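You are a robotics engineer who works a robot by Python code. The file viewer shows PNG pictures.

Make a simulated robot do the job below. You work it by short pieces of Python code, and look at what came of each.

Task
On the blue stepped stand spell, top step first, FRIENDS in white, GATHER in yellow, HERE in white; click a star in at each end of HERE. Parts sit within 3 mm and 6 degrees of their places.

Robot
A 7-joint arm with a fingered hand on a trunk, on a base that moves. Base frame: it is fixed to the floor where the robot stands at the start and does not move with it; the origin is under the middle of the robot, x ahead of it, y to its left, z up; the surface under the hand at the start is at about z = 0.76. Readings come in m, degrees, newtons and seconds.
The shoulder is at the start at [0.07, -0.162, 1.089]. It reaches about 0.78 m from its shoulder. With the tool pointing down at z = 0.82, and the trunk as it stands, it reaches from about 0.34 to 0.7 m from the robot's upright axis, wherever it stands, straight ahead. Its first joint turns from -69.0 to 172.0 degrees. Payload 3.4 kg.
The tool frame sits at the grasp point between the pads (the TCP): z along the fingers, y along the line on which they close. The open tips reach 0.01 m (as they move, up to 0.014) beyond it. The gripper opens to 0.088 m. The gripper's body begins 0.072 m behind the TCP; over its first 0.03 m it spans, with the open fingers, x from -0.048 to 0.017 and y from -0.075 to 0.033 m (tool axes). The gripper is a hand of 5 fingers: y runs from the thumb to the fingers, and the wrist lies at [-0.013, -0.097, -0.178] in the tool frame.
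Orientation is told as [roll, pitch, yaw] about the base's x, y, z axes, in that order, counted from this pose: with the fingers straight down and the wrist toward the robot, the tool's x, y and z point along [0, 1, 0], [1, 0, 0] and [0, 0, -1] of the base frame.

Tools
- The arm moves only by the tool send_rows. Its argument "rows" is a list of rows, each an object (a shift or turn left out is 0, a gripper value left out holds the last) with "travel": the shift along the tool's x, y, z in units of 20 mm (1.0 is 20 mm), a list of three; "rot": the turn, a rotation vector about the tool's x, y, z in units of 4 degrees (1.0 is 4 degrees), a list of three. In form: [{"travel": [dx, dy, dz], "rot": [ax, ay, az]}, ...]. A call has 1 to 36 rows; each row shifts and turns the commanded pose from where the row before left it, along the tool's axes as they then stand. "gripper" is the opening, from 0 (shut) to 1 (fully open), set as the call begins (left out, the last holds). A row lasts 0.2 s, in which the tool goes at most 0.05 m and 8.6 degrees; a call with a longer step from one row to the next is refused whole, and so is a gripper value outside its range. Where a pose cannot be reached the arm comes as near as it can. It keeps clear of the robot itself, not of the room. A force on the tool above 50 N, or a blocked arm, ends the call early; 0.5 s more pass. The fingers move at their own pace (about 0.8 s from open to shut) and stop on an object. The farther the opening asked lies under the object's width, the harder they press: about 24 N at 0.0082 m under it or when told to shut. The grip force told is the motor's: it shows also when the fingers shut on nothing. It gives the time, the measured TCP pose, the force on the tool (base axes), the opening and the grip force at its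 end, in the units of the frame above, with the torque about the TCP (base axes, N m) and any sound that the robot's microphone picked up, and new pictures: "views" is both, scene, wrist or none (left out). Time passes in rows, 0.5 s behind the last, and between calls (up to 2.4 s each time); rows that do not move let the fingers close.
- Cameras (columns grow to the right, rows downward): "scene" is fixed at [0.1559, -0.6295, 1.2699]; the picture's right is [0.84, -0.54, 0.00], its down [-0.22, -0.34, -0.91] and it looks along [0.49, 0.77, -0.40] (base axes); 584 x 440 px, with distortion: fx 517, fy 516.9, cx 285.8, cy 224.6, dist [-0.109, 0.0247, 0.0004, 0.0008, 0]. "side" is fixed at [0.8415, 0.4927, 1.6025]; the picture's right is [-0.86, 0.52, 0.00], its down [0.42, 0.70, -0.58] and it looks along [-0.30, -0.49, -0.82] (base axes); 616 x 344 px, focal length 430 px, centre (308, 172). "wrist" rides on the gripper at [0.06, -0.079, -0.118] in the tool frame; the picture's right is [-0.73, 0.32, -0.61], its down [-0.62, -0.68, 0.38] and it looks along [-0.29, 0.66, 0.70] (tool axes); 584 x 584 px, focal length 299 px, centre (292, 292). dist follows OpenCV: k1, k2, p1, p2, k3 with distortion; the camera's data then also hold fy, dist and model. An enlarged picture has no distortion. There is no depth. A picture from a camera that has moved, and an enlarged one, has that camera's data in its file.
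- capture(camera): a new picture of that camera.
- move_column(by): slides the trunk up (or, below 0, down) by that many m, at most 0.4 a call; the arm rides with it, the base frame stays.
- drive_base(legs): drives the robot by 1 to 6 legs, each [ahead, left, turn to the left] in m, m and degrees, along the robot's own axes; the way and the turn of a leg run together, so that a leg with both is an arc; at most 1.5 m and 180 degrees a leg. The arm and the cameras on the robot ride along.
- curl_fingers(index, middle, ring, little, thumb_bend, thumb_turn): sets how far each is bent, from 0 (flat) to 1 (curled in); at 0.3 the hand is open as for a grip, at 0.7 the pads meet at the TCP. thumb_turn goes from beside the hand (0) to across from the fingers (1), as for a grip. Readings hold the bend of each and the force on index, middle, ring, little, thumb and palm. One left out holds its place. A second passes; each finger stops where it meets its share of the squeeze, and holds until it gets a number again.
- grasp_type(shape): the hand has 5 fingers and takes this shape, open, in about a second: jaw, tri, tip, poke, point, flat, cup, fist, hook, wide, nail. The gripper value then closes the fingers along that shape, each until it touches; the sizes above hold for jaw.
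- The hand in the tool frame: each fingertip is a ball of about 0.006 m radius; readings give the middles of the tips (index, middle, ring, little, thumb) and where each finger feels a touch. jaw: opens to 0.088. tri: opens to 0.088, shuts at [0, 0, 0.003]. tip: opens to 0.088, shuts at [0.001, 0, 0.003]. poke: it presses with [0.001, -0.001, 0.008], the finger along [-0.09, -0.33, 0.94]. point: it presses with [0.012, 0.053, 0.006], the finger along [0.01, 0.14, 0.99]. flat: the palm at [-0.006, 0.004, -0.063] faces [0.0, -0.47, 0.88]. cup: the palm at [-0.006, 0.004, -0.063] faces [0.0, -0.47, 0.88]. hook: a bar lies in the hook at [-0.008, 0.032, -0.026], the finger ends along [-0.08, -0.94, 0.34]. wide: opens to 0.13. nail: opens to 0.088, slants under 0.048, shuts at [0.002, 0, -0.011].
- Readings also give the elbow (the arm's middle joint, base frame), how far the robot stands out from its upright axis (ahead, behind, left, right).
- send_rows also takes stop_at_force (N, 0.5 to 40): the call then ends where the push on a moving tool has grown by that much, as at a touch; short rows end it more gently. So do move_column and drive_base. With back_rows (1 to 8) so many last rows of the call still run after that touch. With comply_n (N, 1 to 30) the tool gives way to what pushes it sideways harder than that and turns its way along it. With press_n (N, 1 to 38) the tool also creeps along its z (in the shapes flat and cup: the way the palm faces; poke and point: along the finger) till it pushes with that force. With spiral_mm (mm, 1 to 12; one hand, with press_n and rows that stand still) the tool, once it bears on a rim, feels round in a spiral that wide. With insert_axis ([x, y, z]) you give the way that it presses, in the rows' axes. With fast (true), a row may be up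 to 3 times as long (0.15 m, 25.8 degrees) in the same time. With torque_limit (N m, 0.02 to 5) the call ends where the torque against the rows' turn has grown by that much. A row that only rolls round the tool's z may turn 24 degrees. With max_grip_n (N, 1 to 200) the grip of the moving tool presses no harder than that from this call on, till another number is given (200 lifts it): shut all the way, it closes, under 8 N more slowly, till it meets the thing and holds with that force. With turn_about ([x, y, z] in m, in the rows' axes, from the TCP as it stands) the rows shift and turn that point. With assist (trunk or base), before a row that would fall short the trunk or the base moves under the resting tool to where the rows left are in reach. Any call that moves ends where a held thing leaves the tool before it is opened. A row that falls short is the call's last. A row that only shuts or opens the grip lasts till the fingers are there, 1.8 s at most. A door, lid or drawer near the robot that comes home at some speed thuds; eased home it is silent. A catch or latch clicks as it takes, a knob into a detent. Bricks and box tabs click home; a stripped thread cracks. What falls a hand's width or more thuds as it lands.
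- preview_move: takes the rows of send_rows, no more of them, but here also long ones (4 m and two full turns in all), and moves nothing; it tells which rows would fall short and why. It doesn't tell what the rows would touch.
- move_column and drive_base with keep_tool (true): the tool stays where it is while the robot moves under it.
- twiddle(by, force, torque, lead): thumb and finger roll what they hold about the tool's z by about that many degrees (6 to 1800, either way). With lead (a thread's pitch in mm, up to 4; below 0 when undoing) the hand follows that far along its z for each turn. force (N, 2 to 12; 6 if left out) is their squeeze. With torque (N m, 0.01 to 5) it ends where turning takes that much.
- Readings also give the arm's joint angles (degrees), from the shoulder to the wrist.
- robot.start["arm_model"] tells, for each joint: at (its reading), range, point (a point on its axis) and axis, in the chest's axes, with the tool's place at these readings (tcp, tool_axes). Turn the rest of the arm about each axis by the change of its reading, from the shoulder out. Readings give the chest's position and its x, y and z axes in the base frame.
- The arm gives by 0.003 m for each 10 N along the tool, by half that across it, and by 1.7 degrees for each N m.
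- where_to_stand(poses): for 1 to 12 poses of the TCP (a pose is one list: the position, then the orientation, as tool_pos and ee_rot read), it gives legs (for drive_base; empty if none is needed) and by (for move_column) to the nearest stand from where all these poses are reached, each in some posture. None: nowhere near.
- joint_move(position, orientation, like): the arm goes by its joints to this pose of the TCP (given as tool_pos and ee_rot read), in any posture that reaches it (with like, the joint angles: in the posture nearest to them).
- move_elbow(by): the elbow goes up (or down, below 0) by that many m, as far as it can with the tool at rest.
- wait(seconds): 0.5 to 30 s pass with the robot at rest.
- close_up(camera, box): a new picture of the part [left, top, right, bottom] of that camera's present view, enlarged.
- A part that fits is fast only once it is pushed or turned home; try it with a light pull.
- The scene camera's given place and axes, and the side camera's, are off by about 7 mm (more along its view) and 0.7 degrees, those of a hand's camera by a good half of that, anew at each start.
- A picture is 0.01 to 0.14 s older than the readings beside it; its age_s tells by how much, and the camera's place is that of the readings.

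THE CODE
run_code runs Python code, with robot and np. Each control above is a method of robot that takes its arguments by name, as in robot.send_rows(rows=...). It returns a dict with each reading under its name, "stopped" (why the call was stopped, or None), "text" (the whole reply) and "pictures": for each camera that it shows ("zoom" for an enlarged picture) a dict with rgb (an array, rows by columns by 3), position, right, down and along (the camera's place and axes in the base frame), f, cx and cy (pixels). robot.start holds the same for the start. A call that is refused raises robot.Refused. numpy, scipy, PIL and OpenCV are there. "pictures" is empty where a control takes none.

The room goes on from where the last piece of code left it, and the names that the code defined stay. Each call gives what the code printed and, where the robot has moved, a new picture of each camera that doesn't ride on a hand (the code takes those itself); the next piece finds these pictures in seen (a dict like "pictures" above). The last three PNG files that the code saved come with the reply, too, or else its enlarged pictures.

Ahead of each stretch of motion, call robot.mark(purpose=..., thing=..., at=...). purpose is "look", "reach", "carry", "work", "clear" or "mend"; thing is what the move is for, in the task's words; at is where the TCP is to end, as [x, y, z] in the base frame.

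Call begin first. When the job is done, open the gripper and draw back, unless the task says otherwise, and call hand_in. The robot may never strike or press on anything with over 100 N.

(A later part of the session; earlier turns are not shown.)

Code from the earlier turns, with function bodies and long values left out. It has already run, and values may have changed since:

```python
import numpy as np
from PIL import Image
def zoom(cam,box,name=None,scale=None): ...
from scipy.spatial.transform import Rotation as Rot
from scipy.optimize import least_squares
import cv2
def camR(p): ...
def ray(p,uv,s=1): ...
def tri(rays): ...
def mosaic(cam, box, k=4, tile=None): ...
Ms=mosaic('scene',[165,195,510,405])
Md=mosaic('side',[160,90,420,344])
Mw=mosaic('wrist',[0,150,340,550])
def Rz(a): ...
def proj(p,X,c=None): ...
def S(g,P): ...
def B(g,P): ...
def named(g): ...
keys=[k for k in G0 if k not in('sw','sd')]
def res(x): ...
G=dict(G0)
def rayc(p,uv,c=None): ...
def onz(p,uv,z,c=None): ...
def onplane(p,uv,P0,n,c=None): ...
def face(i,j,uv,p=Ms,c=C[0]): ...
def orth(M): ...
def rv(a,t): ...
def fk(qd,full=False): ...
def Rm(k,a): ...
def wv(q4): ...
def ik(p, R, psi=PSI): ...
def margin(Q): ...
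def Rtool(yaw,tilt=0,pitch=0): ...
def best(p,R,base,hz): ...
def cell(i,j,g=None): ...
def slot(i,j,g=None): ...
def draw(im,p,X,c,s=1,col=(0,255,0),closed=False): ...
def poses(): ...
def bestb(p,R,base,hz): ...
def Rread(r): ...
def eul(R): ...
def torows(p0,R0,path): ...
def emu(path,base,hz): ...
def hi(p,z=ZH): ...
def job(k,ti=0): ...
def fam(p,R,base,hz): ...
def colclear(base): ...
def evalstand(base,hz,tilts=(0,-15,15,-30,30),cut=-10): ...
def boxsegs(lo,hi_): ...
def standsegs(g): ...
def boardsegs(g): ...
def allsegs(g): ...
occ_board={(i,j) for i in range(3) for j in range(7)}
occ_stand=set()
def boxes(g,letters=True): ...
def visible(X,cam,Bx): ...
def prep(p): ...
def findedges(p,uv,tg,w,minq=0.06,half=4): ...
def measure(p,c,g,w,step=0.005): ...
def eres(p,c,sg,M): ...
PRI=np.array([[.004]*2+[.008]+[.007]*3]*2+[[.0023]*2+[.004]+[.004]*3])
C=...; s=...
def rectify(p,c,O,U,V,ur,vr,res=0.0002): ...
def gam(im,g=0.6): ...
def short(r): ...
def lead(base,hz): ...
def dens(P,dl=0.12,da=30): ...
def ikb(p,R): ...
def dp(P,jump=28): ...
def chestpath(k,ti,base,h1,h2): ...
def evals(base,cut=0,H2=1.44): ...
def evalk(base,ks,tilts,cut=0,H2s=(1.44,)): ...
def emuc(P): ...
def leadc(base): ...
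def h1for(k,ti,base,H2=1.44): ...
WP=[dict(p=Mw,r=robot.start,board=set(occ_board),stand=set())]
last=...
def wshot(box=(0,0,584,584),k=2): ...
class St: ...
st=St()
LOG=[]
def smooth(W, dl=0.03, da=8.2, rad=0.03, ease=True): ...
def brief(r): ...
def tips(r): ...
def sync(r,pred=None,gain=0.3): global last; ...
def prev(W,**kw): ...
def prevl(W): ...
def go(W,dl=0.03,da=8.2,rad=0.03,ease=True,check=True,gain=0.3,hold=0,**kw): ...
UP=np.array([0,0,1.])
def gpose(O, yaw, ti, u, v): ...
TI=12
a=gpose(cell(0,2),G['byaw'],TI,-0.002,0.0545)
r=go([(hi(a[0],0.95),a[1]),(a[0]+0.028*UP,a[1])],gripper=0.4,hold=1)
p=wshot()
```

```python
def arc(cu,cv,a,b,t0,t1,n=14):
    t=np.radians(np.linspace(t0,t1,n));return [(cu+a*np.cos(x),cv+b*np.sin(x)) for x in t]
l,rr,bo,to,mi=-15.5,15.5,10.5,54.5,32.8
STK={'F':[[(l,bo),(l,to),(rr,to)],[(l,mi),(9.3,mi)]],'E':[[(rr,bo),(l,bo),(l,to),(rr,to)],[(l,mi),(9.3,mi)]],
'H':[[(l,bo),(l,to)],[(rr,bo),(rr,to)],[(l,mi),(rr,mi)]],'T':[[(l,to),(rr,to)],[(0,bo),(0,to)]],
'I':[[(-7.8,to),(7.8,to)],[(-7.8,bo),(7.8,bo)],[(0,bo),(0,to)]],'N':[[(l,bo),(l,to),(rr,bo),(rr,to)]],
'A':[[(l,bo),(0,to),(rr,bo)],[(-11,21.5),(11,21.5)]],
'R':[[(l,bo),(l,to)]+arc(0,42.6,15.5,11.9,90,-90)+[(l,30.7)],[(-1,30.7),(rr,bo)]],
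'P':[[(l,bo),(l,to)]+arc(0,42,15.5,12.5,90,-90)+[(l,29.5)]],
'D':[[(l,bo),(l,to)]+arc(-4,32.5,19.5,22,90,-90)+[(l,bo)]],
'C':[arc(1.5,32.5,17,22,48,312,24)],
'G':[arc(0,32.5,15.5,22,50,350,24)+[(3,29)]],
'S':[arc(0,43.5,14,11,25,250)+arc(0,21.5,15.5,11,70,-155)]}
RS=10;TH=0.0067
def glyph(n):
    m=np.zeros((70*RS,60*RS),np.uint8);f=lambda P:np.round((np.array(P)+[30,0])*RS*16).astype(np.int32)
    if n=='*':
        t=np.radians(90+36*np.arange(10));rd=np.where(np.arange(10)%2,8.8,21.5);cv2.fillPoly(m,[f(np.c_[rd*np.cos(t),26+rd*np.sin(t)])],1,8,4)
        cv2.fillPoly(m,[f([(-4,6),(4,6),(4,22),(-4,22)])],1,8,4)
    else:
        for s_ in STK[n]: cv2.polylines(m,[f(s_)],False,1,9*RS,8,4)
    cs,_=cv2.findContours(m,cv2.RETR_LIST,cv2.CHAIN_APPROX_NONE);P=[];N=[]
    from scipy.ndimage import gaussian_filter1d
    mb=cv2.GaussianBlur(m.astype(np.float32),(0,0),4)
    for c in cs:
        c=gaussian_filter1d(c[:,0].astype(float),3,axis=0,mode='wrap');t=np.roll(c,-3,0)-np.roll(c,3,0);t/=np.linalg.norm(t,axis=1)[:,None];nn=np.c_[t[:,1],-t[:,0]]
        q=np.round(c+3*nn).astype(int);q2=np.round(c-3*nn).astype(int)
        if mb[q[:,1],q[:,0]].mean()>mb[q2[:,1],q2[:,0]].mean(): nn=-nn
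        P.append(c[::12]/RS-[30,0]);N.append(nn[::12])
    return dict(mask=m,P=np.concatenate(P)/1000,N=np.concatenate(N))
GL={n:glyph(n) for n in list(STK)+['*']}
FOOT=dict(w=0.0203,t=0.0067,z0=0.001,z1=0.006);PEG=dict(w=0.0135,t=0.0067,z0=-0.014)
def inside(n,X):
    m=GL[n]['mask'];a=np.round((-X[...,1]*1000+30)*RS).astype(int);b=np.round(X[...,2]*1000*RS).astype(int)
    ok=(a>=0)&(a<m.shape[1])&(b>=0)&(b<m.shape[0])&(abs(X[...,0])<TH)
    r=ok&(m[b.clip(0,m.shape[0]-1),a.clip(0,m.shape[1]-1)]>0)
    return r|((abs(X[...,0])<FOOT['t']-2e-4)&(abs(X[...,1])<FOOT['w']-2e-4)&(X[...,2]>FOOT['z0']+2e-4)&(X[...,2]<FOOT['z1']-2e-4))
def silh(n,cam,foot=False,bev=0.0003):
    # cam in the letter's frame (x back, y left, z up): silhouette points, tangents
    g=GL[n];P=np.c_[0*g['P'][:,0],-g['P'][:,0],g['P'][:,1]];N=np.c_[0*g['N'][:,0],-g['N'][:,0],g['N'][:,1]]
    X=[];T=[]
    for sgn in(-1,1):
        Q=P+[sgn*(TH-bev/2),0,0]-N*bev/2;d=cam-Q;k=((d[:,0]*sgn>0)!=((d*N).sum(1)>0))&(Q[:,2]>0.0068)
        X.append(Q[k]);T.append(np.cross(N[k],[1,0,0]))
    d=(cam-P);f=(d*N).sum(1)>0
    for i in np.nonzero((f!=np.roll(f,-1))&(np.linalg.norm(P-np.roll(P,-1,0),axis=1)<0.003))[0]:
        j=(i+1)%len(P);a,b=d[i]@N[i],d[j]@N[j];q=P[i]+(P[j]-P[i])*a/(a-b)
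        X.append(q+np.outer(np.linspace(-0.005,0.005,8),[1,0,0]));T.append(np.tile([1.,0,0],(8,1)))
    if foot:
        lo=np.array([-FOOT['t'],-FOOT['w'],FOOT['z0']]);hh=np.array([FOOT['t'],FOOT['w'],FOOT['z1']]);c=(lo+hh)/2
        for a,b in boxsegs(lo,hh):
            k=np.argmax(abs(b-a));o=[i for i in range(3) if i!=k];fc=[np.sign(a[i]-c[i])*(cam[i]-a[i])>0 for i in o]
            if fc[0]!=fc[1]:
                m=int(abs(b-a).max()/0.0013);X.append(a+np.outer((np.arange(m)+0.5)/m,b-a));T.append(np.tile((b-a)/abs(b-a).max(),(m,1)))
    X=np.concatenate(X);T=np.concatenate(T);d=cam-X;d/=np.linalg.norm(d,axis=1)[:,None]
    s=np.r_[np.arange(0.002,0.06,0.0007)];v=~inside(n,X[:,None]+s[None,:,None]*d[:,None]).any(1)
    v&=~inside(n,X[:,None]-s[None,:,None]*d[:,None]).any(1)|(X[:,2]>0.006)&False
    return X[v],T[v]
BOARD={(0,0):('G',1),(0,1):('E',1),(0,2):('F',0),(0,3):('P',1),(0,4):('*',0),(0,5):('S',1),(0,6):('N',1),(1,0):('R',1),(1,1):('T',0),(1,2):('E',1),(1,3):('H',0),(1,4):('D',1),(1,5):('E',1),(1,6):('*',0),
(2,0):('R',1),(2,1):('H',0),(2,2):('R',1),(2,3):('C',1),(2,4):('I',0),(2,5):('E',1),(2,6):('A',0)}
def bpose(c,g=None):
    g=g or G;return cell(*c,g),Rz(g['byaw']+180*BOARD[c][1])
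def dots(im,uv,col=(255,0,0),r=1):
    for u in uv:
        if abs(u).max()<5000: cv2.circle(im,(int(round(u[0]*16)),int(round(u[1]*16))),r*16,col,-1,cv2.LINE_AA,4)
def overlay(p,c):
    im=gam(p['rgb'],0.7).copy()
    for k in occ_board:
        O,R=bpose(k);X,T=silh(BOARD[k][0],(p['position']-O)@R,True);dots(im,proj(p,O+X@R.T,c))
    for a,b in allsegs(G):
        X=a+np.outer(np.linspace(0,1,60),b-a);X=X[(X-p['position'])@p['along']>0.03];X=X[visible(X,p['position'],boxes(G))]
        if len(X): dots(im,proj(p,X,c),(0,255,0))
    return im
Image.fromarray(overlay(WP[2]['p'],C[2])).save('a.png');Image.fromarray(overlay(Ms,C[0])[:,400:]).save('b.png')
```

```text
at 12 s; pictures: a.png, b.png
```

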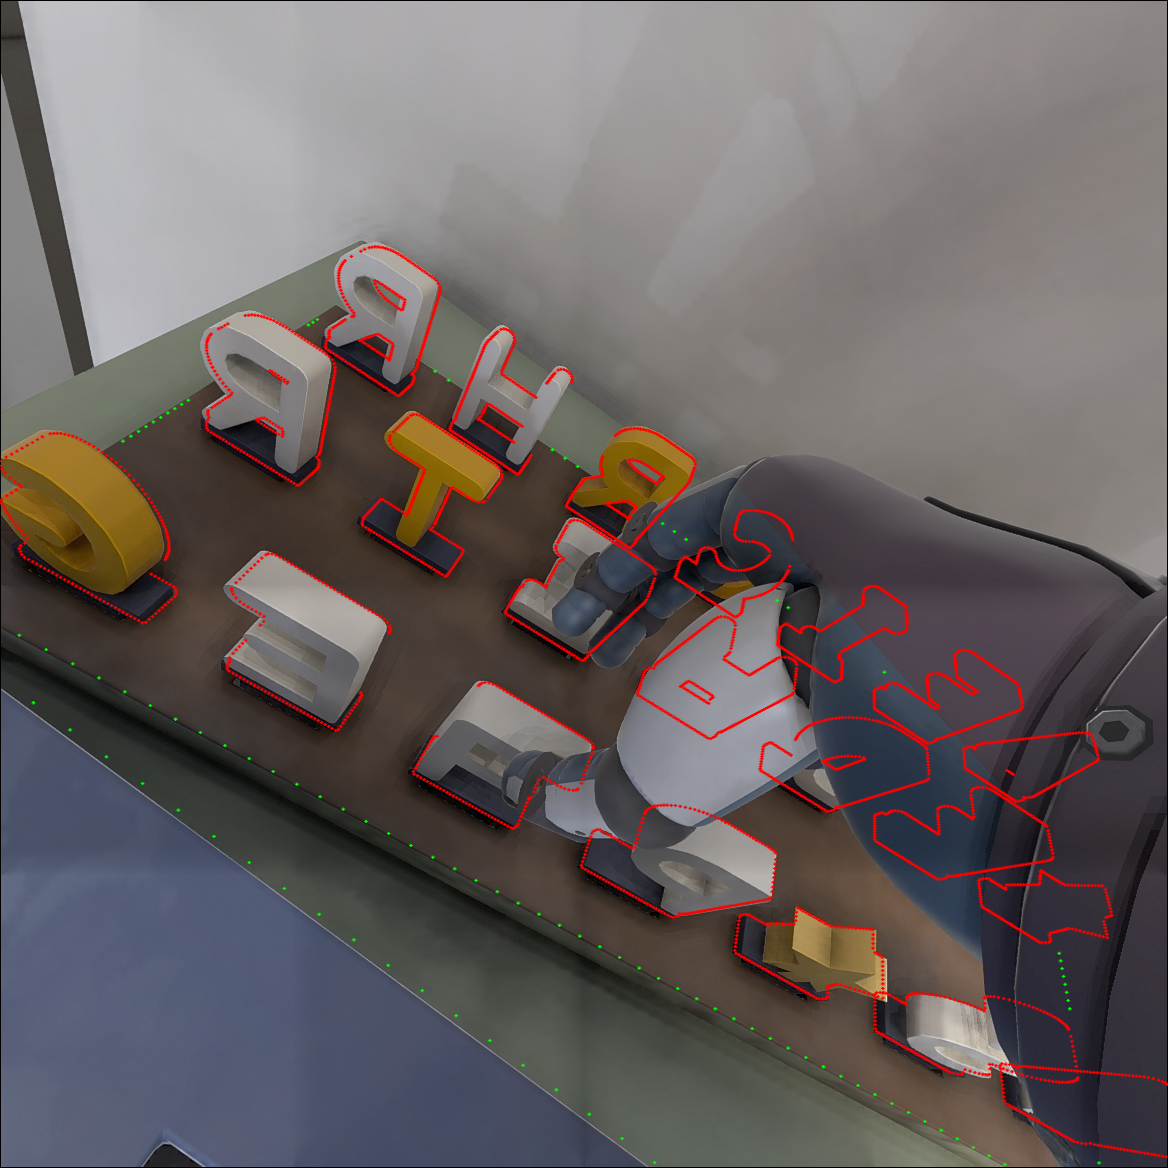

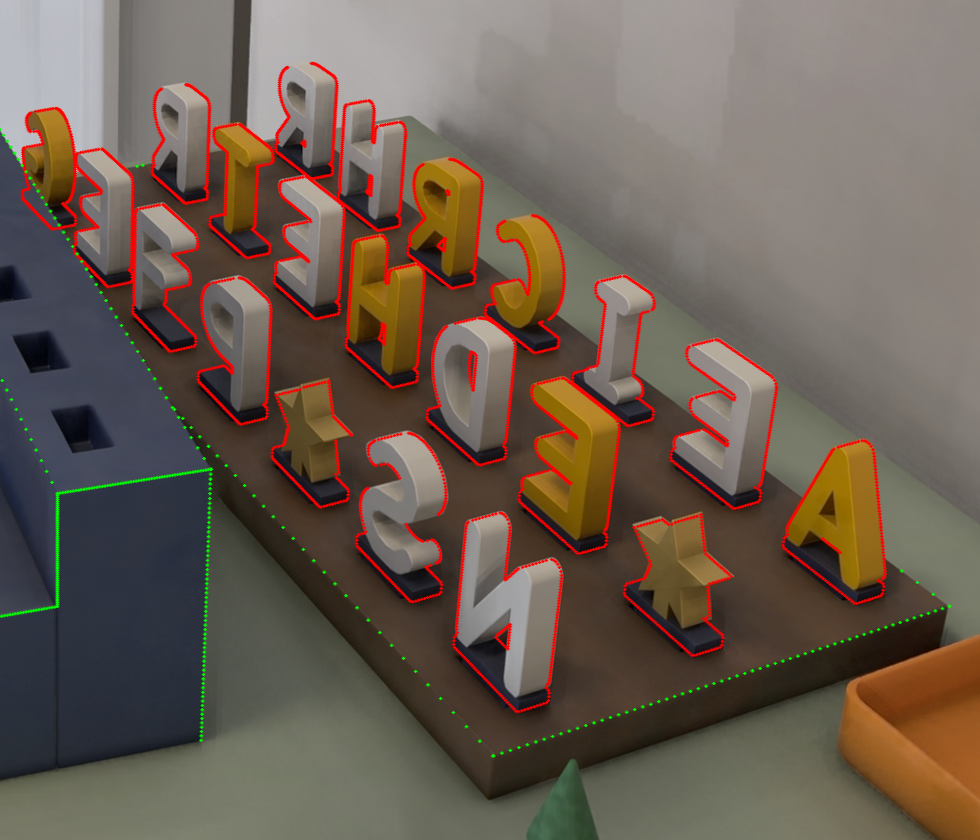

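```python
from matplotlib.path import Path as MPath
HAND_OPEN=[(288,275),(330,243),(372,224),(410,224),(584,280),(584,584),(505,584),(488,485),(440,440),(410,400),(340,425),(280,455),(238,472),(218,450),(235,420),(295,375),(320,325),(305,305)]
HAND=[(270,305),(298,270),(372,222),(410,222),(584,283),(584,584),(505,584),(486,480),(420,428),(398,395),(345,428),(292,428),(246,402),(246,372),(300,365),(308,338),(288,340)]
def tobase(p,uv): return (uv+0.5-[p['cx'],p['cy']])*299.1/p['f']+292
def lmeasure(p,c,n,O,R,w,Bx=None,poly=None,foot=False,minq=0.12):
    cam=np.array(p['position'],float)
    if c is not None: cam=cam+camR(p)@c[:3]
    if (O-cam)@p['along']<0.04: return None
    X,T=silh(n,(cam-O)@R,foot);Xw=O+X@R.T
    v=visible(Xw,cam,Bx) if Bx else np.ones(len(X),bool)
    uv=proj(p,Xw,c);H,W=p['rgb'].shape[:2];v&=(uv[:,0]>0)&(uv[:,0]<W)&(uv[:,1]>0)&(uv[:,1]<H)
    if poly is not None: v&=~MPath(poly).contains_points(tobase(p,uv))
    if v.sum()<5: return None
    X,T,Xw,uv=X[v],T[v],Xw[v],uv[v];tg=proj(p,Xw+1e-4*T@R.T,c)-uv;tg/=np.linalg.norm(tg,axis=1)[:,None]+1e-12
    m,nn,ok,q=findedges(p,uv,tg,w,minq,half=2)
    return (X[ok],m[ok],nn[ok]) if ok.sum()>3 else None
STAND={}
def spose(c,g=None):
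    g=g or G;return slot(*c,g),Rz(g['syaw'])
def boxesfor(w_,skip=None):
    global occ_board,occ_stand
    sv=occ_board,occ_stand;occ_board=set(w_['board'])-({skip[1]} if skip and skip[0]=='b' else set());occ_stand=set(w_['stand'])-({skip[1]} if skip and skip[0]=='s' else set())
    Bx=boxes(G);occ_board,occ_stand=sv;return Bx
def measall(w_,c,w):
    global occ_board,occ_stand
    p=w_['p'];poly=w_.get('poly');sv=occ_board,occ_stand;occ_board,occ_stand=w_['board'],w_['stand']
    M=measure(p,c,G,w,0.004);occ_board,occ_stand=sv
    if poly is not None:
        k=~MPath(poly).contains_points(tobase(p,M[2]));M=tuple(a[k] for a in M)
    Ls={}
    for k in w_['board']:
        if BOARD[k][0] in 'GSC*': continue
        m=lmeasure(p,c,BOARD[k][0],*bpose(k),w,boxesfor(w_,('b',k)),poly)
        if m: Ls[k]=tuple(a[::2] for a in m)
    return M,Ls
def resall(p,c,g,sg,MM):
    M,Ls=MM;r=[eres(p,c,sg,M)] if len(M[0]) else []
    if Ls:
        X=np.concatenate([bpose(k,g)[0]+m[0]@bpose(k,g)[1].T for k,m in Ls.items()])
        r.append(0.5*((proj(p,X,c)-np.concatenate([m[1] for m in Ls.values()]))*np.concatenate([m[2] for m in Ls.values()])).sum(1))
    return np.concatenate(r)
WP[0]['poly']=WP[1]['poly']=HAND_OPEN;WP[2]['poly']=HAND
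FP=[dict(p=Ms,board=set(occ_board),stand=set()),dict(p=Md,board=set(occ_board),stand=set())]
def toolcorr(w_,c):
    # given the picture's total correction c and the hand-eye correction, helper to get the camera pose
    p=w_['p'];R=camR(p);return np.array(p['position'])+R@c[:3],R@Rot.from_rotvec(c[3:]).as_matrix()
def camtool(w_):
    r=w_['r'];R=Rread(r);p=w_['p'];return R.T@(p['position']-np.array(r['tool_pos'])),R.T@camR(p)
for w_ in WP: print(camtool(w_)[0],Rot.from_matrix(camtool(w_)[1]).as_rotvec(degrees=True))
pics=FP+WP;Cs=np.array([C[0],C[1],C[2],C[2],C[2]]);HE=C[2].copy()
keys2=[k for k in keys if k not in('fw','fd','fh','p','zt')]
TCPc=np.array([-0.003,0.028,0.152])
def dev(c,he):
    d=c-he;return np.r_[d[:3]+np.cross(d[3:],TCPc),d[3:]]
tipobs=[(WP[2],np.array(WP[2]['r']['fingertips'])[:2],np.array([(576,613),(610,647)]))]
def tipres(he):
    return np.concatenate([(proj(w_['p'],np.array(w_['r']['tool_pos'])+t@Rread(w_['r']).T,he)-uv).ravel()/w_['p']['f']*0.16/0.001 for w_,t,uv in tipobs])
print('tips',tipres(HE))
for w in (10,5,3):
    MM=[measall(w_,c,w if i>2 else 3) for i,(w_,c) in enumerate(zip(pics,Cs))];nk=len(keys2)
    def res3(x):
        g=dict(G);g.update(zip(keys2,x[:nk]));he=x[nk:nk+6];Cc=x[nk+6:].reshape(-1,6);sg=allsegs(g)
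        e=np.concatenate([resall(w_['p'],c,g,sg,M) for w_,c,M in zip(pics,Cc,MM)])
        e=np.sign(e)*np.sqrt(np.log1p((e/0.8)**2))
        return np.concatenate([e,(Cc[:2]/PRI[:2]).ravel(),he/PRI[2],dev(Cc[2],he)/([.002]*3+[.003]*3)]+[dev(c,he)/([.0007]*3+[.002]*3) for c in Cc[3:]]+[tipres(he),[(g['L']-0.204)/0.0004]])
    s=least_squares(res3,np.r_[[G[k] for k in keys2],HE,Cs.ravel()],x_scale='jac',max_nfev=15)
    G.update(zip(keys2,s.x));HE=s.x[nk:nk+6];Cs=s.x[nk+6:].reshape(-1,6)
    print([(len(e),np.median(abs(e)).round(2)) for e in [resall(w_['p'],c,G,allsegs(G),M) for w_,c,M in zip(pics,Cs,MM)]])
print({k:round(float(v),4) for k,v in G.items()});print(Cs,HE,[dev(c,HE) for c in Cs[2:]],tipres(HE),sep='\n')
cov=np.linalg.inv(s.jac.T@s.jac);print(dict(zip(keys2,np.sqrt(np.diag(cov)).round(4))))
Image.fromarray(overlay(WP[2]['p'],Cs[4])[200:,:]).save('a.png')
```

```text
Traceback (most recent call last):
  File "code26", line 2, in <module>
    from matplotlib.path import Path as MPath
ModuleNotFoundError: No module named 'matplotlib'
at 12 s; pictures: none, as the robot has not moved
```

```python
class MPath:
    def __init__(s,poly): s.m=cv2.fillPoly(np.zeros((600,600),np.uint8),[np.array(poly,np.int32)],1)
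    def contains_points(s,uv):
        q=np.round(uv).astype(int).clip(0,599);return s.m[q[:,1],q[:,0]]>0
HAND_OPEN=[(288,275),(330,243),(372,224),(410,224),(584,280),(584,584),(505,584),(488,485),(440,440),(410,400),(340,425),(280,455),(238,472),(218,450),(235,420),(295,375),(320,325),(305,305)]
HAND=[(270,305),(298,270),(372,222),(410,222),(584,283),(584,584),(505,584),(486,480),(420,428),(398,395),(345,428),(292,428),(246,402),(246,372),(300,365),(308,338),(288,340)]
def tobase(p,uv): return (uv+0.5-[p['cx'],p['cy']])*299.1/p['f']+292
def lmeasure(p,c,n,O,R,w,Bx=None,poly=None,foot=False,minq=0.12):
    cam=np.array(p['position'],float)
    if c is not None: cam=cam+camR(p)@c[:3]
    if (O-cam)@p['along']<0.04: return None
    X,T=silh(n,(cam-O)@R,foot);Xw=O+X@R.T
    v=visible(Xw,cam,Bx) if Bx else np.ones(len(X),bool)
    uv=proj(p,Xw,c);H,W=p['rgb'].shape[:2];v&=(uv[:,0]>0)&(uv[:,0]<W)&(uv[:,1]>0)&(uv[:,1]<H)
    if poly is not None: v&=~MPath(poly).contains_points(tobase(p,uv))
    if v.sum()<5: return None
    X,T,Xw,uv=X[v],T[v],Xw[v],uv[v];tg=proj(p,Xw+1e-4*T@R.T,c)-uv;tg/=np.linalg.norm(tg,axis=1)[:,None]+1e-12
    m,nn,ok,q=findedges(p,uv,tg,w,minq,half=2)
    return (X[ok],m[ok],nn[ok]) if ok.sum()>3 else None
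STAND={}
def spose(c,g=None):
    g=g or G;return slot(*c,g),Rz(g['syaw'])
def boxesfor(w_,skip=None):
    global occ_board,occ_stand
    sv=occ_board,occ_stand;occ_board=set(w_['board'])-({skip[1]} if skip and skip[0]=='b' else set());occ_stand=set(w_['stand'])-({skip[1]} if skip and skip[0]=='s' else set())
    Bx=boxes(G);occ_board,occ_stand=sv;return Bx
def measall(w_,c,w):
    global occ_board,occ_stand
    p=w_['p'];poly=w_.get('poly');sv=occ_board,occ_stand;occ_board,occ_stand=w_['board'],w_['stand']
    M=measure(p,c,G,w,0.004);occ_board,occ_stand=sv
    if poly is not None:
        k=~MPath(poly).contains_points(tobase(p,M[2]));M=tuple(a[k] for a in M)
    Ls={}
    for k in w_['board']:
        if BOARD[k][0] in 'GSC*': continue
        m=lmeasure(p,c,BOARD[k][0],*bpose(k),w,boxesfor(w_,('b',k)),poly)
        if m: Ls[k]=tuple(a[::2] for a in m)
    return M,Ls
def resall(p,c,g,sg,MM):
    M,Ls=MM;r=[eres(p,c,sg,M)] if len(M[0]) else []
    if Ls:
        X=np.concatenate([bpose(k,g)[0]+m[0]@bpose(k,g)[1].T for k,m in Ls.items()])
        r.append(0.5*((proj(p,X,c)-np.concatenate([m[1] for m in Ls.values()]))*np.concatenate([m[2] for m in Ls.values()])).sum(1))
    return np.concatenate(r)
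WP[0]['poly']=WP[1]['poly']=HAND_OPEN;WP[2]['poly']=HAND
FP=[dict(p=Ms,board=set(occ_board),stand=set()),dict(p=Md,board=set(occ_board),stand=set())]
def camtool(w_):
    r=w_['r'];R=Rread(r);p=w_['p'];return R.T@(p['position']-np.array(r['tool_pos'])),R.T@camR(p)
for w_ in WP: print(camtool(w_)[0],Rot.from_matrix(camtool(w_)[1]).as_rotvec(degrees=True))
pics=FP+WP;Cs=np.array([C[0],C[1],C[2],C[2],C[2]]);HE=C[2].copy()
keys2=[k for k in keys if k not in('fw','fd','fh','p','zt')]
TCPc=np.array([-0.003,0.028,0.152])
def dev(c,he):
    d=c-he;return np.r_[d[:3]+np.cross(d[3:],TCPc),d[3:]]
tipobs=[(WP[2],np.array(WP[2]['r']['fingertips'])[:2],np.array([(576,613),(610,647)]))]
def tipres(he):
    return np.concatenate([(proj(w_['p'],np.array(w_['r']['tool_pos'])+t@Rread(w_['r']).T,he)-uv).ravel()/w_['p']['f']*0.16/0.001 for w_,t,uv in tipobs])
print('tips',tipres(HE))
for w in (10,5,3):
    MM=[measall(w_,c,w if i>2 else 3) for i,(w_,c) in enumerate(zip(pics,Cs))];nk=len(keys2)
    def res3(x):
        g=dict(G);g.update(zip(keys2,x[:nk]));he=x[nk:nk+6];Cc=x[nk+6:].reshape(-1,6);sg=allsegs(g)
        e=np.concatenate([resall(w_['p'],c,g,sg,M) for w_,c,M in zip(pics,Cc,MM)])
        e=np.sign(e)*np.sqrt(np.log1p((e/0.8)**2))
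        return np.concatenate([e,(Cc[:2]/PRI[:2]).ravel(),he/PRI[2],dev(Cc[2],he)/([.002]*3+[.003]*3)]+[dev(c,he)/([.0007]*3+[.002]*3) for c in Cc[3:]]+[tipres(he),[(g['L']-0.204)/0.0004]])
    s=least_squares(res3,np.r_[[G[k] for k in keys2],HE,Cs.ravel()],x_scale='jac',max_nfev=15)
    G.update(zip(keys2,s.x));HE=s.x[nk:nk+6];Cs=s.x[nk+6:].reshape(-1,6)
    print([(len(e),np.median(abs(e)).round(2)) for e in [resall(w_['p'],c,G,allsegs(G),M) for w_,c,M in zip(pics,Cs,MM)]])
print({k:round(float(v),4) for k,v in G.items()});print(Cs,HE,[dev(c,HE) for c in Cs[2:]],tipres(HE),sep='\n')
cov=np.linalg.inv(s.jac.T@s.jac);print({k:round(float(v),4) for k,v in zip(keys2,np.sqrt(np.diag(cov)))})
Image.fromarray(overlay(WP[2]['p'],Cs[4])[200:,:]).save('a.png')
```

```text
[ 0.0581 -0.079  -0.1176] [-39.3135  45.4185 136.0388]
[ 0.0592 -0.0811 -0.1172] [-39.3865  45.627  136.0979]
[ 0.0587 -0.0771 -0.1192] [-39.4126  45.4764 136.1325]
tips [-3.6222  2.4704 -1.3329  1.6204]
[(1741, np.float64(0.25)), (1152, np.float64(0.25)), (1278, np.float64(0.16)), (714, np.float64(0.28)), (585, np.float64(0.35))]
[(1715, np.float64(0.25)), (1137, np.float64(0.24)), (1266, np.float64(0.16)), (723, np.float64(0.25)), (586, np.float64(0.32))]
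[(1712, np.float64(0.25)), (1138, np.float64(0.24)), (1266, np.float64(0.17)), (729, np.float64(0.25)), (584, np.float64(0.3))]
{'sx': 1.6373, 'sy': -0.2615, 'sz': 0.8788, 'syaw': -16.4283, 'p': 0.0561, 'd': 0.0543, 'h': 0.0455, 'L': 0.2015, 'e': 1.1601, 'bk': -1.1065, 'zt': 0.7603, 'sw': 0.0125, 'sd': 0.008, 'bx': 0.7232, 'by': 0.0032, 'bz': 0.7834, 'byaw': -8.4387, 'bL': 0.2411, 'bW': 0.1035, 'bp': 0.0689, 'br': 0.0769, 'fw': 0.0203, 'fd': 0.0066, 'fh': 0.0064, 'bo': -0.0003}
[[-0.0013 -0.0018  0.0149  0.0058  0.0054 -0.0037]
 [ 0.0062 -0.002   0.0094  0.0019 -0.0085  0.0022]
 [-0.0052  0.0011 -0.0022  0.0073  0.007  -0.0005]
 [-0.0023  0.0041 -0.0024  0.0087  0.0041 -0.001 ]
 [-0.0021  0.0027 -0.0056  0.0064  0.0017 -0.0006]]
[-0.0025  0.0029 -0.0038  0.0067  0.0032 -0.0007]
[array([-0.0022, -0.0018,  0.0016,  0.0006,  0.0038,  0.0002]), array([ 0.0003,  0.0009,  0.0014,  0.002 ,  0.0009, -0.0003]), array([ 0.0001, -0.0001, -0.0018, -0.0003, -0.0015,  0.0001])]
[-1.4401  0.0893  0.6932 -0.7388]
{'sx': 0.1818, 'sy': 0.0537, 'sz': 0.0017, 'syaw': 0.1265, 'd': 0.0, 'h': 0.0001, 'L': 0.0001, 'e': 0.1895, 'bk': 0.1895, 'bx': 0.0013, 'by': 0.0009, 'bz': 0.0017, 'byaw': 0.1266, 'bL': 0.0002, 'bW': 0.0001, 'bp': 0.0, 'br': 0.0001, 'bo': 0.0001}
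at 12 s; pictures: a.png
```

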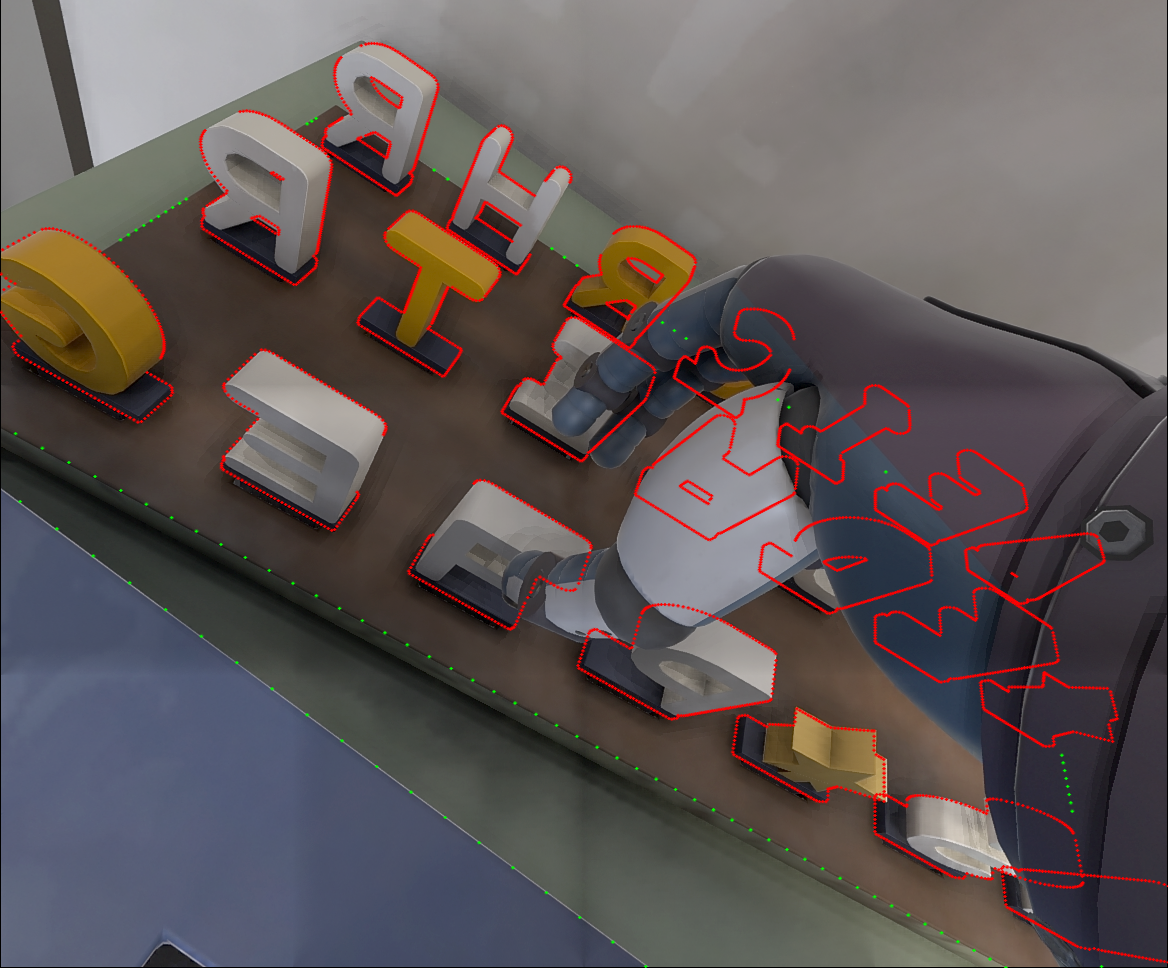

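```python
G.update({'sx': 0.5472, 'sy': 0.0574, 'sz': 0.8766, 'syaw': -16.5527, 'p': 0.056, 'd': 0.055, 'h': 0.046, 'L': 0.204, 'e': 0.0193, 'bk': 0.035, 'zt': 0.7603, 'bx': 0.7298, 'by': -0.0016, 'bz': 0.7798, 'byaw': -8.5467, 'bL': 0.2444, 'bW': 0.1049, 'bp': 0.0698, 'br': 0.0782,'bo':0.,'kt':1.,'ku':1.,'kv':1.,'dv':0.})
def ksc(X,g=None):
    g=g or G;return X*[g['kt'],g['ku'],g['kv']]+[0,0,g['dv']]
def lmeasure(p,c,n,O,R,w,Bx=None,poly=None,foot=False,minq=0.12):
    cam=np.array(p['position'],float)
    if c is not None: cam=cam+camR(p)@c[:3]
    if (O-cam)@p['along']<0.04: return None
    X,T=silh(n,(cam-O)@R,foot);Xw=O+ksc(X)@R.T
    v=visible(Xw,cam,Bx) if Bx else np.ones(len(X),bool)
    uv=proj(p,Xw,c);H,W=p['rgb'].shape[:2];v&=(uv[:,0]>0)&(uv[:,0]<W)&(uv[:,1]>0)&(uv[:,1]<H)
    if poly is not None: v&=~MPath(poly).contains_points(tobase(p,uv))
    if v.sum()<5: return None
    X,T,Xw,uv=X[v],T[v],Xw[v],uv[v];tg=proj(p,Xw+1e-4*T@R.T,c)-uv;tg/=np.linalg.norm(tg,axis=1)[:,None]+1e-12
    m,nn,ok,q=findedges(p,uv,tg,w,minq,half=2)
    return (X[ok],m[ok],nn[ok]) if ok.sum()>3 else None
def resall(p,c,g,sg,MM):
    M,Ls=MM;r=[eres(p,c,sg,M)] if len(M[0]) else []
    if Ls:
        X=np.concatenate([bpose(k,g)[0]+ksc(m[0],g)@bpose(k,g)[1].T for k,m in Ls.items()])
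        r.append(0.5*((proj(p,X,c)-np.concatenate([m[1] for m in Ls.values()]))*np.concatenate([m[2] for m in Ls.values()])).sum(1))
    return np.concatenate(r)
keys2=[k for k in keys if k not in('fw','fd','fh','p','zt','e','L')]+['kt','ku','kv','dv']
Cs=np.array([C[0],C[1],C[2],C[2],C[2]]);HE=C[2].copy()
def BA(ws=(10,5,3)):
    global HE,Cs,s
    for w in ws:
        MM=[measall(w_,c,w if i>2 else 3) for i,(w_,c) in enumerate(zip(pics,Cs))];nk=len(keys2)
        def res3(x):
            g=dict(G);g.update(zip(keys2,x[:nk]));he=x[nk:nk+6];Cc=x[nk+6:].reshape(-1,6);sg=allsegs(g)
            e=np.concatenate([resall(w_['p'],c,g,sg,M) for w_,c,M in zip(pics,Cc,MM)])
            e=np.sign(e)*np.sqrt(np.log1p((e/0.8)**2))
            return np.concatenate([e,(Cc[:2]/PRI[:2]).ravel(),he/PRI[2],dev(Cc[2],he)/([.002]*3+[.003]*3)]+[dev(c,he)/([.0007]*3+[.002]*3) for c in Cc[3:]]+[tipres(he)])
        s=least_squares(res3,np.r_[[G[k] for k in keys2],HE,Cs.ravel()],x_scale='jac',max_nfev=15)
        G.update(zip(keys2,s.x));HE=s.x[nk:nk+6];Cs=s.x[nk+6:].reshape(-1,6)
    print([(len(e),float(np.median(abs(e)).round(2))) for e in [resall(w_['p'],c,G,allsegs(G),M) for w_,c,M in zip(pics,Cs,MM)]])
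    print({k:round(float(v),4) for k,v in G.items()});print(Cs[:2],HE,np.array([dev(c,HE) for c in Cs[2:]])*1000,tipres(HE),sep='\n')
BA()
r=robot.capture(camera='wrist');print(r['text'],r['pictures']['wrist']['position'],WP[2]['p']['position'])
```

```text
[(1726, 0.17), (1147, 0.23), (1265, 0.14), (729, 0.22), (591, 0.25)]
{'sx': 0.5448, 'sy': 0.0593, 'sz': 0.8743, 'syaw': -16.4921, 'p': 0.056, 'd': 0.0549, 'h': 0.046, 'L': 0.204, 'e': 0.0193, 'bk': 0.035, 'zt': 0.7603, 'sw': 0.0125, 'sd': 0.008, 'bx': 0.7273, 'by': 0.0004, 'bz': 0.7776, 'byaw': -8.5035, 'bL': 0.244, 'bW': 0.1047, 'bp': 0.0698, 'br': 0.0779, 'fw': 0.0203, 'fd': 0.0066, 'fh': 0.0064, 'bo': -0.0003, 'kt': 1.0606, 'ku': 1.0046, 'kv': 1.0165, 'dv': -0.0003}
[[ 0.0012  0.0019  0.0054  0.0056  0.0063 -0.0029]
 [ 0.0027  0.0003  0.0027  0.0021 -0.0079  0.003 ]]
[-0.0023  0.0024 -0.0015  0.0052  0.0036 -0.0002]
[[-1.6061 -0.6779 -0.3909  1.0981  3.6961  0.3554]
 [ 0.3524 -0.1191  0.2666  2.3935  0.6445 -0.4037]
 [ 0.1327  0.3277 -0.2363 -1.29   -1.0564  0.275 ]]
[-1.675   0.4648  0.6187 -0.2771]
taken [0.5903 0.1243 0.992 ] [0.5903 0.1243 0.992 ]
at 12 s; pictures: none, as the robot has not moved
```

```python
CTs=[camtool(w_) for w_ in WP]
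def nominalCT():
    return (np.sum([c[0] for c in CTs],0)+3*np.array([0.06,-0.079,-0.118]))/(len(CTs)+3),orth(np.mean([c[1] for c in CTs],0))
o,R=nominalCT();CT=[o+R@HE[:3],R@Rot.from_rotvec(HE[3:]).as_matrix()]
def intool(p):
    q=dict(p);q.update(position=CT[0],right=CT[1][:,0],down=CT[1][:,1],along=CT[1][:,2]);return q
def drawtips(im,p,r,s=1):
    q=intool(p)
    for t in np.array(r['fingertips'])[[0,1,4]]:
        uv=proj(q,t)[0]*s;d=(t-CT[0])@CT[1][:,2];cv2.circle(im,(int(uv[0]*16),int(uv[1]*16)),int(0.006/d*p['f']*16*s),(0,255,0),1,cv2.LINE_AA,4)
z=zoom('wrist',[225,275,365,415]);im=cv2.resize(gam(z['rgb']),None,fx=1.5,fy=1.5,interpolation=cv2.INTER_CUBIC);drawtips(im,z,last,1.5);Image.fromarray(im).save('a.png')
im=gam(Mw['rgb']).copy();drawtips(im,Mw,robot.start);Image.fromarray(im[380:1320,850:]).save('b.png')
def vistool(p,c):
    R=camR(p);o=np.array(p['position'])+R@c[:3];R=R@Rot.from_rotvec(c[3:]).as_matrix()
    Rt=R@CT[1].T;return o-Rt@CT[0],Rt
v=vistool(WP[2]['p'],Cs[4]);print(v[0],eul(v[1]),st.p,last['tool_pos'])
```

```text
[0.6631 0.0793 0.8643] [12.012285269775488, 0.11509433763416957, -8.46345481804177] [0.6627 0.0805 0.8646] [0.6618, 0.0808, 0.8632]
at 12 s; pictures: a.png, b.png
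```

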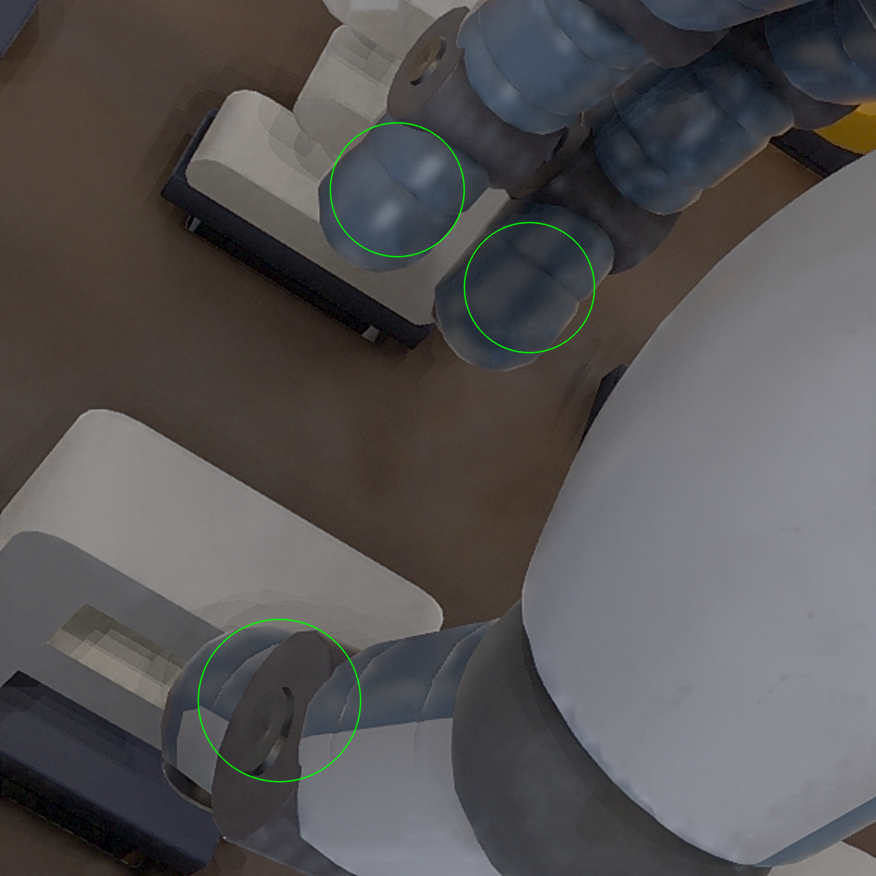

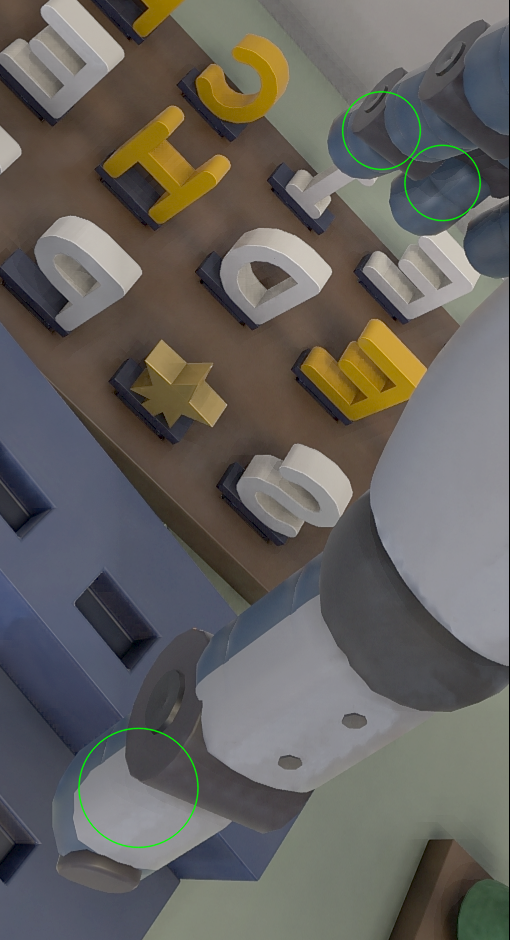

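```python
TIPO=[(z,np.array(last['fingertips'])[[0,1]],np.array([(386,203),(501,306)])/1.5),
      (Mw,np.array(robot.start['fingertips'])[[0,1,4]],np.array([(368+850,140+380),(428+850,197+380),(120+850,808+380)]))]
def tipres(he):
    o,R=nominalCT();out=[]
    for p,t,uv in TIPO:
        q=dict(p);q.update(position=o,right=R[:,0],down=R[:,1],along=R[:,2]);out.append((proj(q,t,he)-uv).ravel()/p['f']*0.16/0.0008)
    return np.concatenate(out)
BA((3,))
o,R=nominalCT();CT=[o+R@HE[:3],R@Rot.from_rotvec(HE[3:]).as_matrix()]
v=vistool(WP[2]['p'],Cs[4]);print(v[0],eul(v[1]),st.p,last['tool_pos'])
def fitletter(n,O,R,views,ws=(8,4,2.5),sig=(0.002,0.002,0.002,3,3,3),piv=0.0,foot=False,draw=None):
    # views: list of (picture, correction, boxes, handmask); returns the pose; piv: height of the prior's pivot
    x=np.zeros(6);sg=np.r_[sig[:3],np.radians(sig[3:])];pv=np.array([0,0,piv])
    def pose(x):
        R2=R@Rot.from_rotvec(x[3:]).as_matrix();return O+R@(pv+x[:3])-R2@pv,R2
    for w in ws:
        O2,R2=pose(x);ms=[]
        for p,c,Bx,poly in views:
            k=p['f']/np.linalg.norm(O2-p['position'])/3000
            m=lmeasure(p,c,n,O2,R2,max(2.5,round(w*k)),Bx,poly,foot)
            if m: ms.append((p,c,k,m))
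        def rs(x):
            O2,R2=pose(x);e=np.concatenate([((proj(p,O2+ksc(m[0])@R2.T,c)-m[1])*m[2]).sum(1)/max(k,0.8) for p,c,k,m in ms])
            return np.r_[0.7*np.sign(e)*np.sqrt(np.log1p((e/(w/3))**2)),x/sg]
        s=least_squares(rs,x,x_scale=sg);x=s.x
    O2,R2=pose(x);e=[((proj(p,O2+ksc(m[0])@R2.T,c)-m[1])*m[2]).sum(1) for p,c,k,m in ms]
    print('  fit',n,'mm',(x[:3]*1000).round(1),'deg',np.degrees(x[3:]).round(1),[(len(a),float(np.median(abs(a)).round(2))) for a in e])
    return O2,R2
fitletter('F',*bpose((0,2)),[(w_['p'],c,boxesfor(w_,('b',(0,2))),w_.get('poly')) for w_,c in zip(pics,Cs)])
Image.new('RGB',(8,8)).save('a.png')
```

```text
[(1728, 0.17), (1148, 0.23), (1267, 0.14), (729, 0.22), (593, 0.24)]
{'sx': 0.5463, 'sy': 0.0591, 'sz': 0.8761, 'syaw': -16.5429, 'p': 0.056, 'd': 0.0549, 'h': 0.046, 'L': 0.204, 'e': 0.0193, 'bk': 0.035, 'zt': 0.7603, 'sw': 0.0125, 'sd': 0.008, 'bx': 0.7287, 'by': 0.0001, 'bz': 0.7794, 'byaw': -8.553, 'bL': 0.244, 'bW': 0.1047, 'bp': 0.0698, 'br': 0.0779, 'fw': 0.0203, 'fd': 0.0066, 'fh': 0.0064, 'bo': -0.0003, 'kt': 1.0606, 'ku': 1.0044, 'kv': 1.0164, 'dv': -0.0003}
[[ 0.0018  0.      0.0053  0.0056  0.0071 -0.0026]
 [ 0.0009 -0.0001  0.0009  0.0022 -0.0074  0.0038]]
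[-0.0005  0.0006 -0.0015  0.005   0.004   0.0003]
[[-1.922  -0.6468 -0.6307  0.8207  3.6288  0.5639]
 [ 0.6396  0.4614  0.334   1.8228  0.5938 -0.3707]
 [-0.4233  0.1312 -0.4744 -0.8692 -1.263   0.1549]]
[-1.1094  0.5499  0.7865 -0.0644  0.108   0.172   0.3527 -0.6751 -0.0782 -0.5963]
[0.663  0.08   0.8643] [12.023626770555234, 0.10218475380405816, -8.441656922288312] [0.6627 0.0805 0.8646] [0.6618, 0.0808, 0.8632]
  fit F mm [ 0.3 -0.1 -0. ] deg [-0.  -0.3  0. ] [(128, 0.29), (106, 0.24), (90, 0.23), (109, 0.15), (31, 0.23)]
at 12 s; pictures: a.png
```

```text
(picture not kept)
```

```python
def gpose(O,yaw,ti,u,v):
    R=Rtool(yaw,ti);return O+Rz(yaw)@np.array([0,-u,v])-R@np.array([0,-0.0005,0.003]),R
st.p,st.R=v
a=gpose(cell(0,2),G['byaw'],TI,-0.001,0.0545)
r=go([a],dl=0.015,gain=0)
r=robot.send_rows(rows=[{}],gripper=0,max_grip_n=15);print(r['text']);last=r
z=zoom('wrist',[170,270,340,440]);im=cv2.resize(gam(z['rgb']),None,fx=1.5,fy=1.5,interpolation=cv2.INTER_CUBIC);drawtips(im,z,last,1.5);Image.fromarray(im).save('a.png')
zs_=zoom('scene',[275,205,372,290]);Image.fromarray(gam(zs_['rgb'])).resize((1022,775),Image.BICUBIC).save('b.png')
```

```text
t 13.4 p [0.6634, 0.0807, 0.8374] [12.0, 0.0, -8.5] F [0.2, -0.6, 0.4] w 0.0351 gf 0.0 q [41, 30, -111, 71, -1, -54, 148] hz 1.4376   ["joints allow a turn about the tool's z of: [100.0, -60.0]"]
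  err mm [ 1.1 -0.3  0.6] deg [0.   0.   0.05]
clock: 14.9
tool_pos: [0.6634, 0.0808, 0.8375]
ee_rot: [12.0, 0.0, -8.4]
contact_force: [-0.6, -0.6, 1.1]
mean force: [0.14, 0.02, 0.04]
wrist_torque: [-0.02, 0.0, 0.0]
width: 0.0084
gripper_force: 15.4
shape: tri
bend: [0.67, 0.68, 0.95, 0.96, 0.63, 1.0]
finger forces: [1.2, 2.2, 0.0, 0.0, 3.5, 0.0]
fingertips: [[0.0062, 0.0079, 0.0037], [-0.0069, 0.0078, 0.0038], [-0.0205, -0.0063, -0.0467], [-0.0308, -0.0071, -0.0517], [-0.0001, -0.0156, 0.0028]]
touch: [[0.0071, 0.0043, 0.0042], [-0.0069, 0.0025, 0.0038], -, -, [-0.0005, -0.0106, 0.0027]]
joint angles: [41.7, 30.8, -111.4, 71.9, -1.2, -54.7, 148.0]
elbow: [0.5647, -0.1037, 1.2224]
joints allow a turn about the tool's z of: [100.0, -60.0]
trunk travel left (down, up): [-0.923, 0.017]
robot x, y, heading: [0.2008, 0.0271, 30.3]
stands out: [0.457, 0.261, 0.261, 0.373]
chest position: [0.2025, 0.0242, 1.4375]
chest axes: [[0.8628, 0.5056, -0.0005], [-0.5056, 0.8628, 0.0015], [0.0012, -0.001, 1.0]]
at 15 s; pictures: scene, side, a.png, b.png
```

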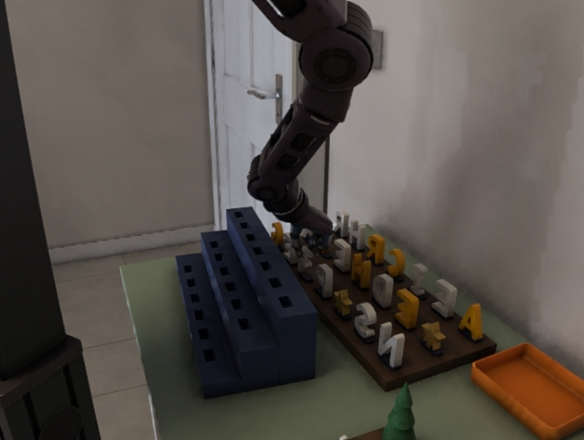

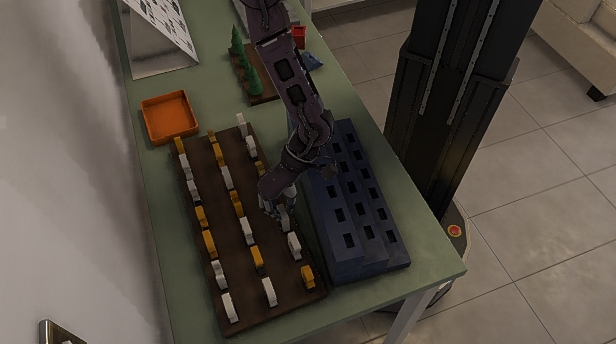

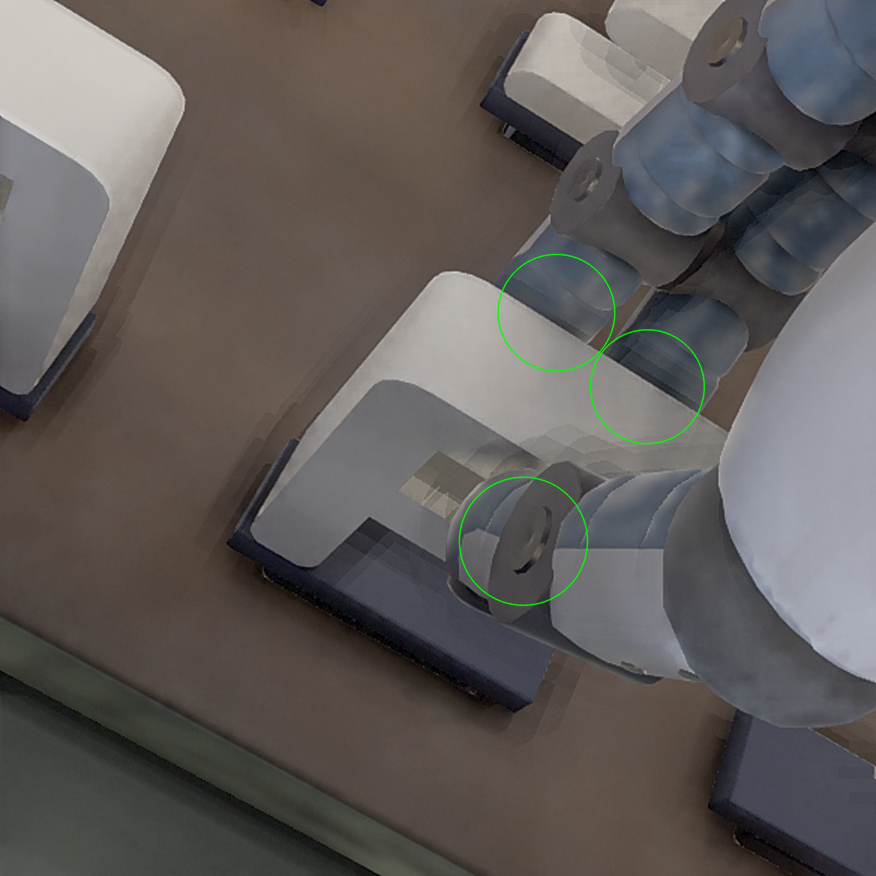

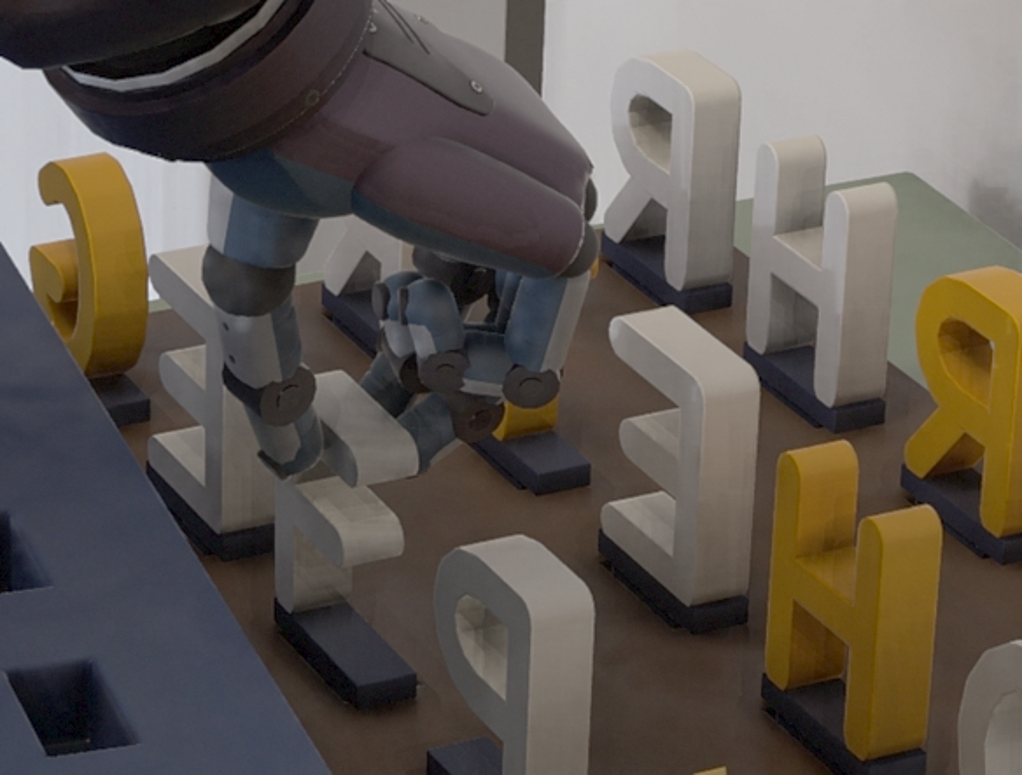

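```python
HANDC=[(276,322),(276,305),(298,290),(330,255),(372,222),(410,222),(584,283),(584,584),(505,584),(486,480),(420,428),(398,395),(345,412),(295,408),(254,386),(254,364),(275,357),(308,357),(308,350)]
def held(n,O,R,z=None,ws=(14,8,4,2.5),sig=(0.002,0.003,0.002,5,6,4),foot=True,name='a.png'):
    # O,R: prior pose of the letter in the tool frame
    z=z or zoom('wrist',[165,275,335,445]);q=intool(z)
    O2,R2=fitletter(n,O,R,[(q,None,None,HANDC)],ws,sig,0.055,foot)
    im=gam(z['rgb']).copy();X,T=silh(n,(CT[0]-O2)@R2,True);uv=proj(q,O2+ksc(X)@R2.T);dots(im,uv[~MPath(HANDC).contains_points(tobase(z,uv))])
    if name: Image.fromarray(im).resize((876,876),Image.BICUBIC).save(name)
    return O2,R2,im
O,R=bpose((0,2));Oh,Rh=st.R.T@(O-st.p),st.R.T@R
Oh2,Rh2,_=held('F',Oh,Rh,z)
print(st.p+st.R@Oh2-O)
zd_=zoom('side',[235,180,338,238])
_=fitletter('F',O,R,[(zs_,Cs[0],boxesfor(WP[2],('b',(0,2))),None),(zd_,Cs[1],None,None)],ws=(14,8,4),sig=(0.002,0.002,0.002,4,4,4),foot=True)
```

```text
fit F mm [-1.9  0.1 -1.4] deg [-1.1 -3.6 -1.3] [(78, 0.13)]
[ 0.0014 -0.0012 -0.0013]
  fit F mm [-0.7  0.9 -0.2] deg [ 0.3 -0.9 -0.8] [(179, 0.37), (146, 0.21)]
at 15 s; pictures: a.png
```

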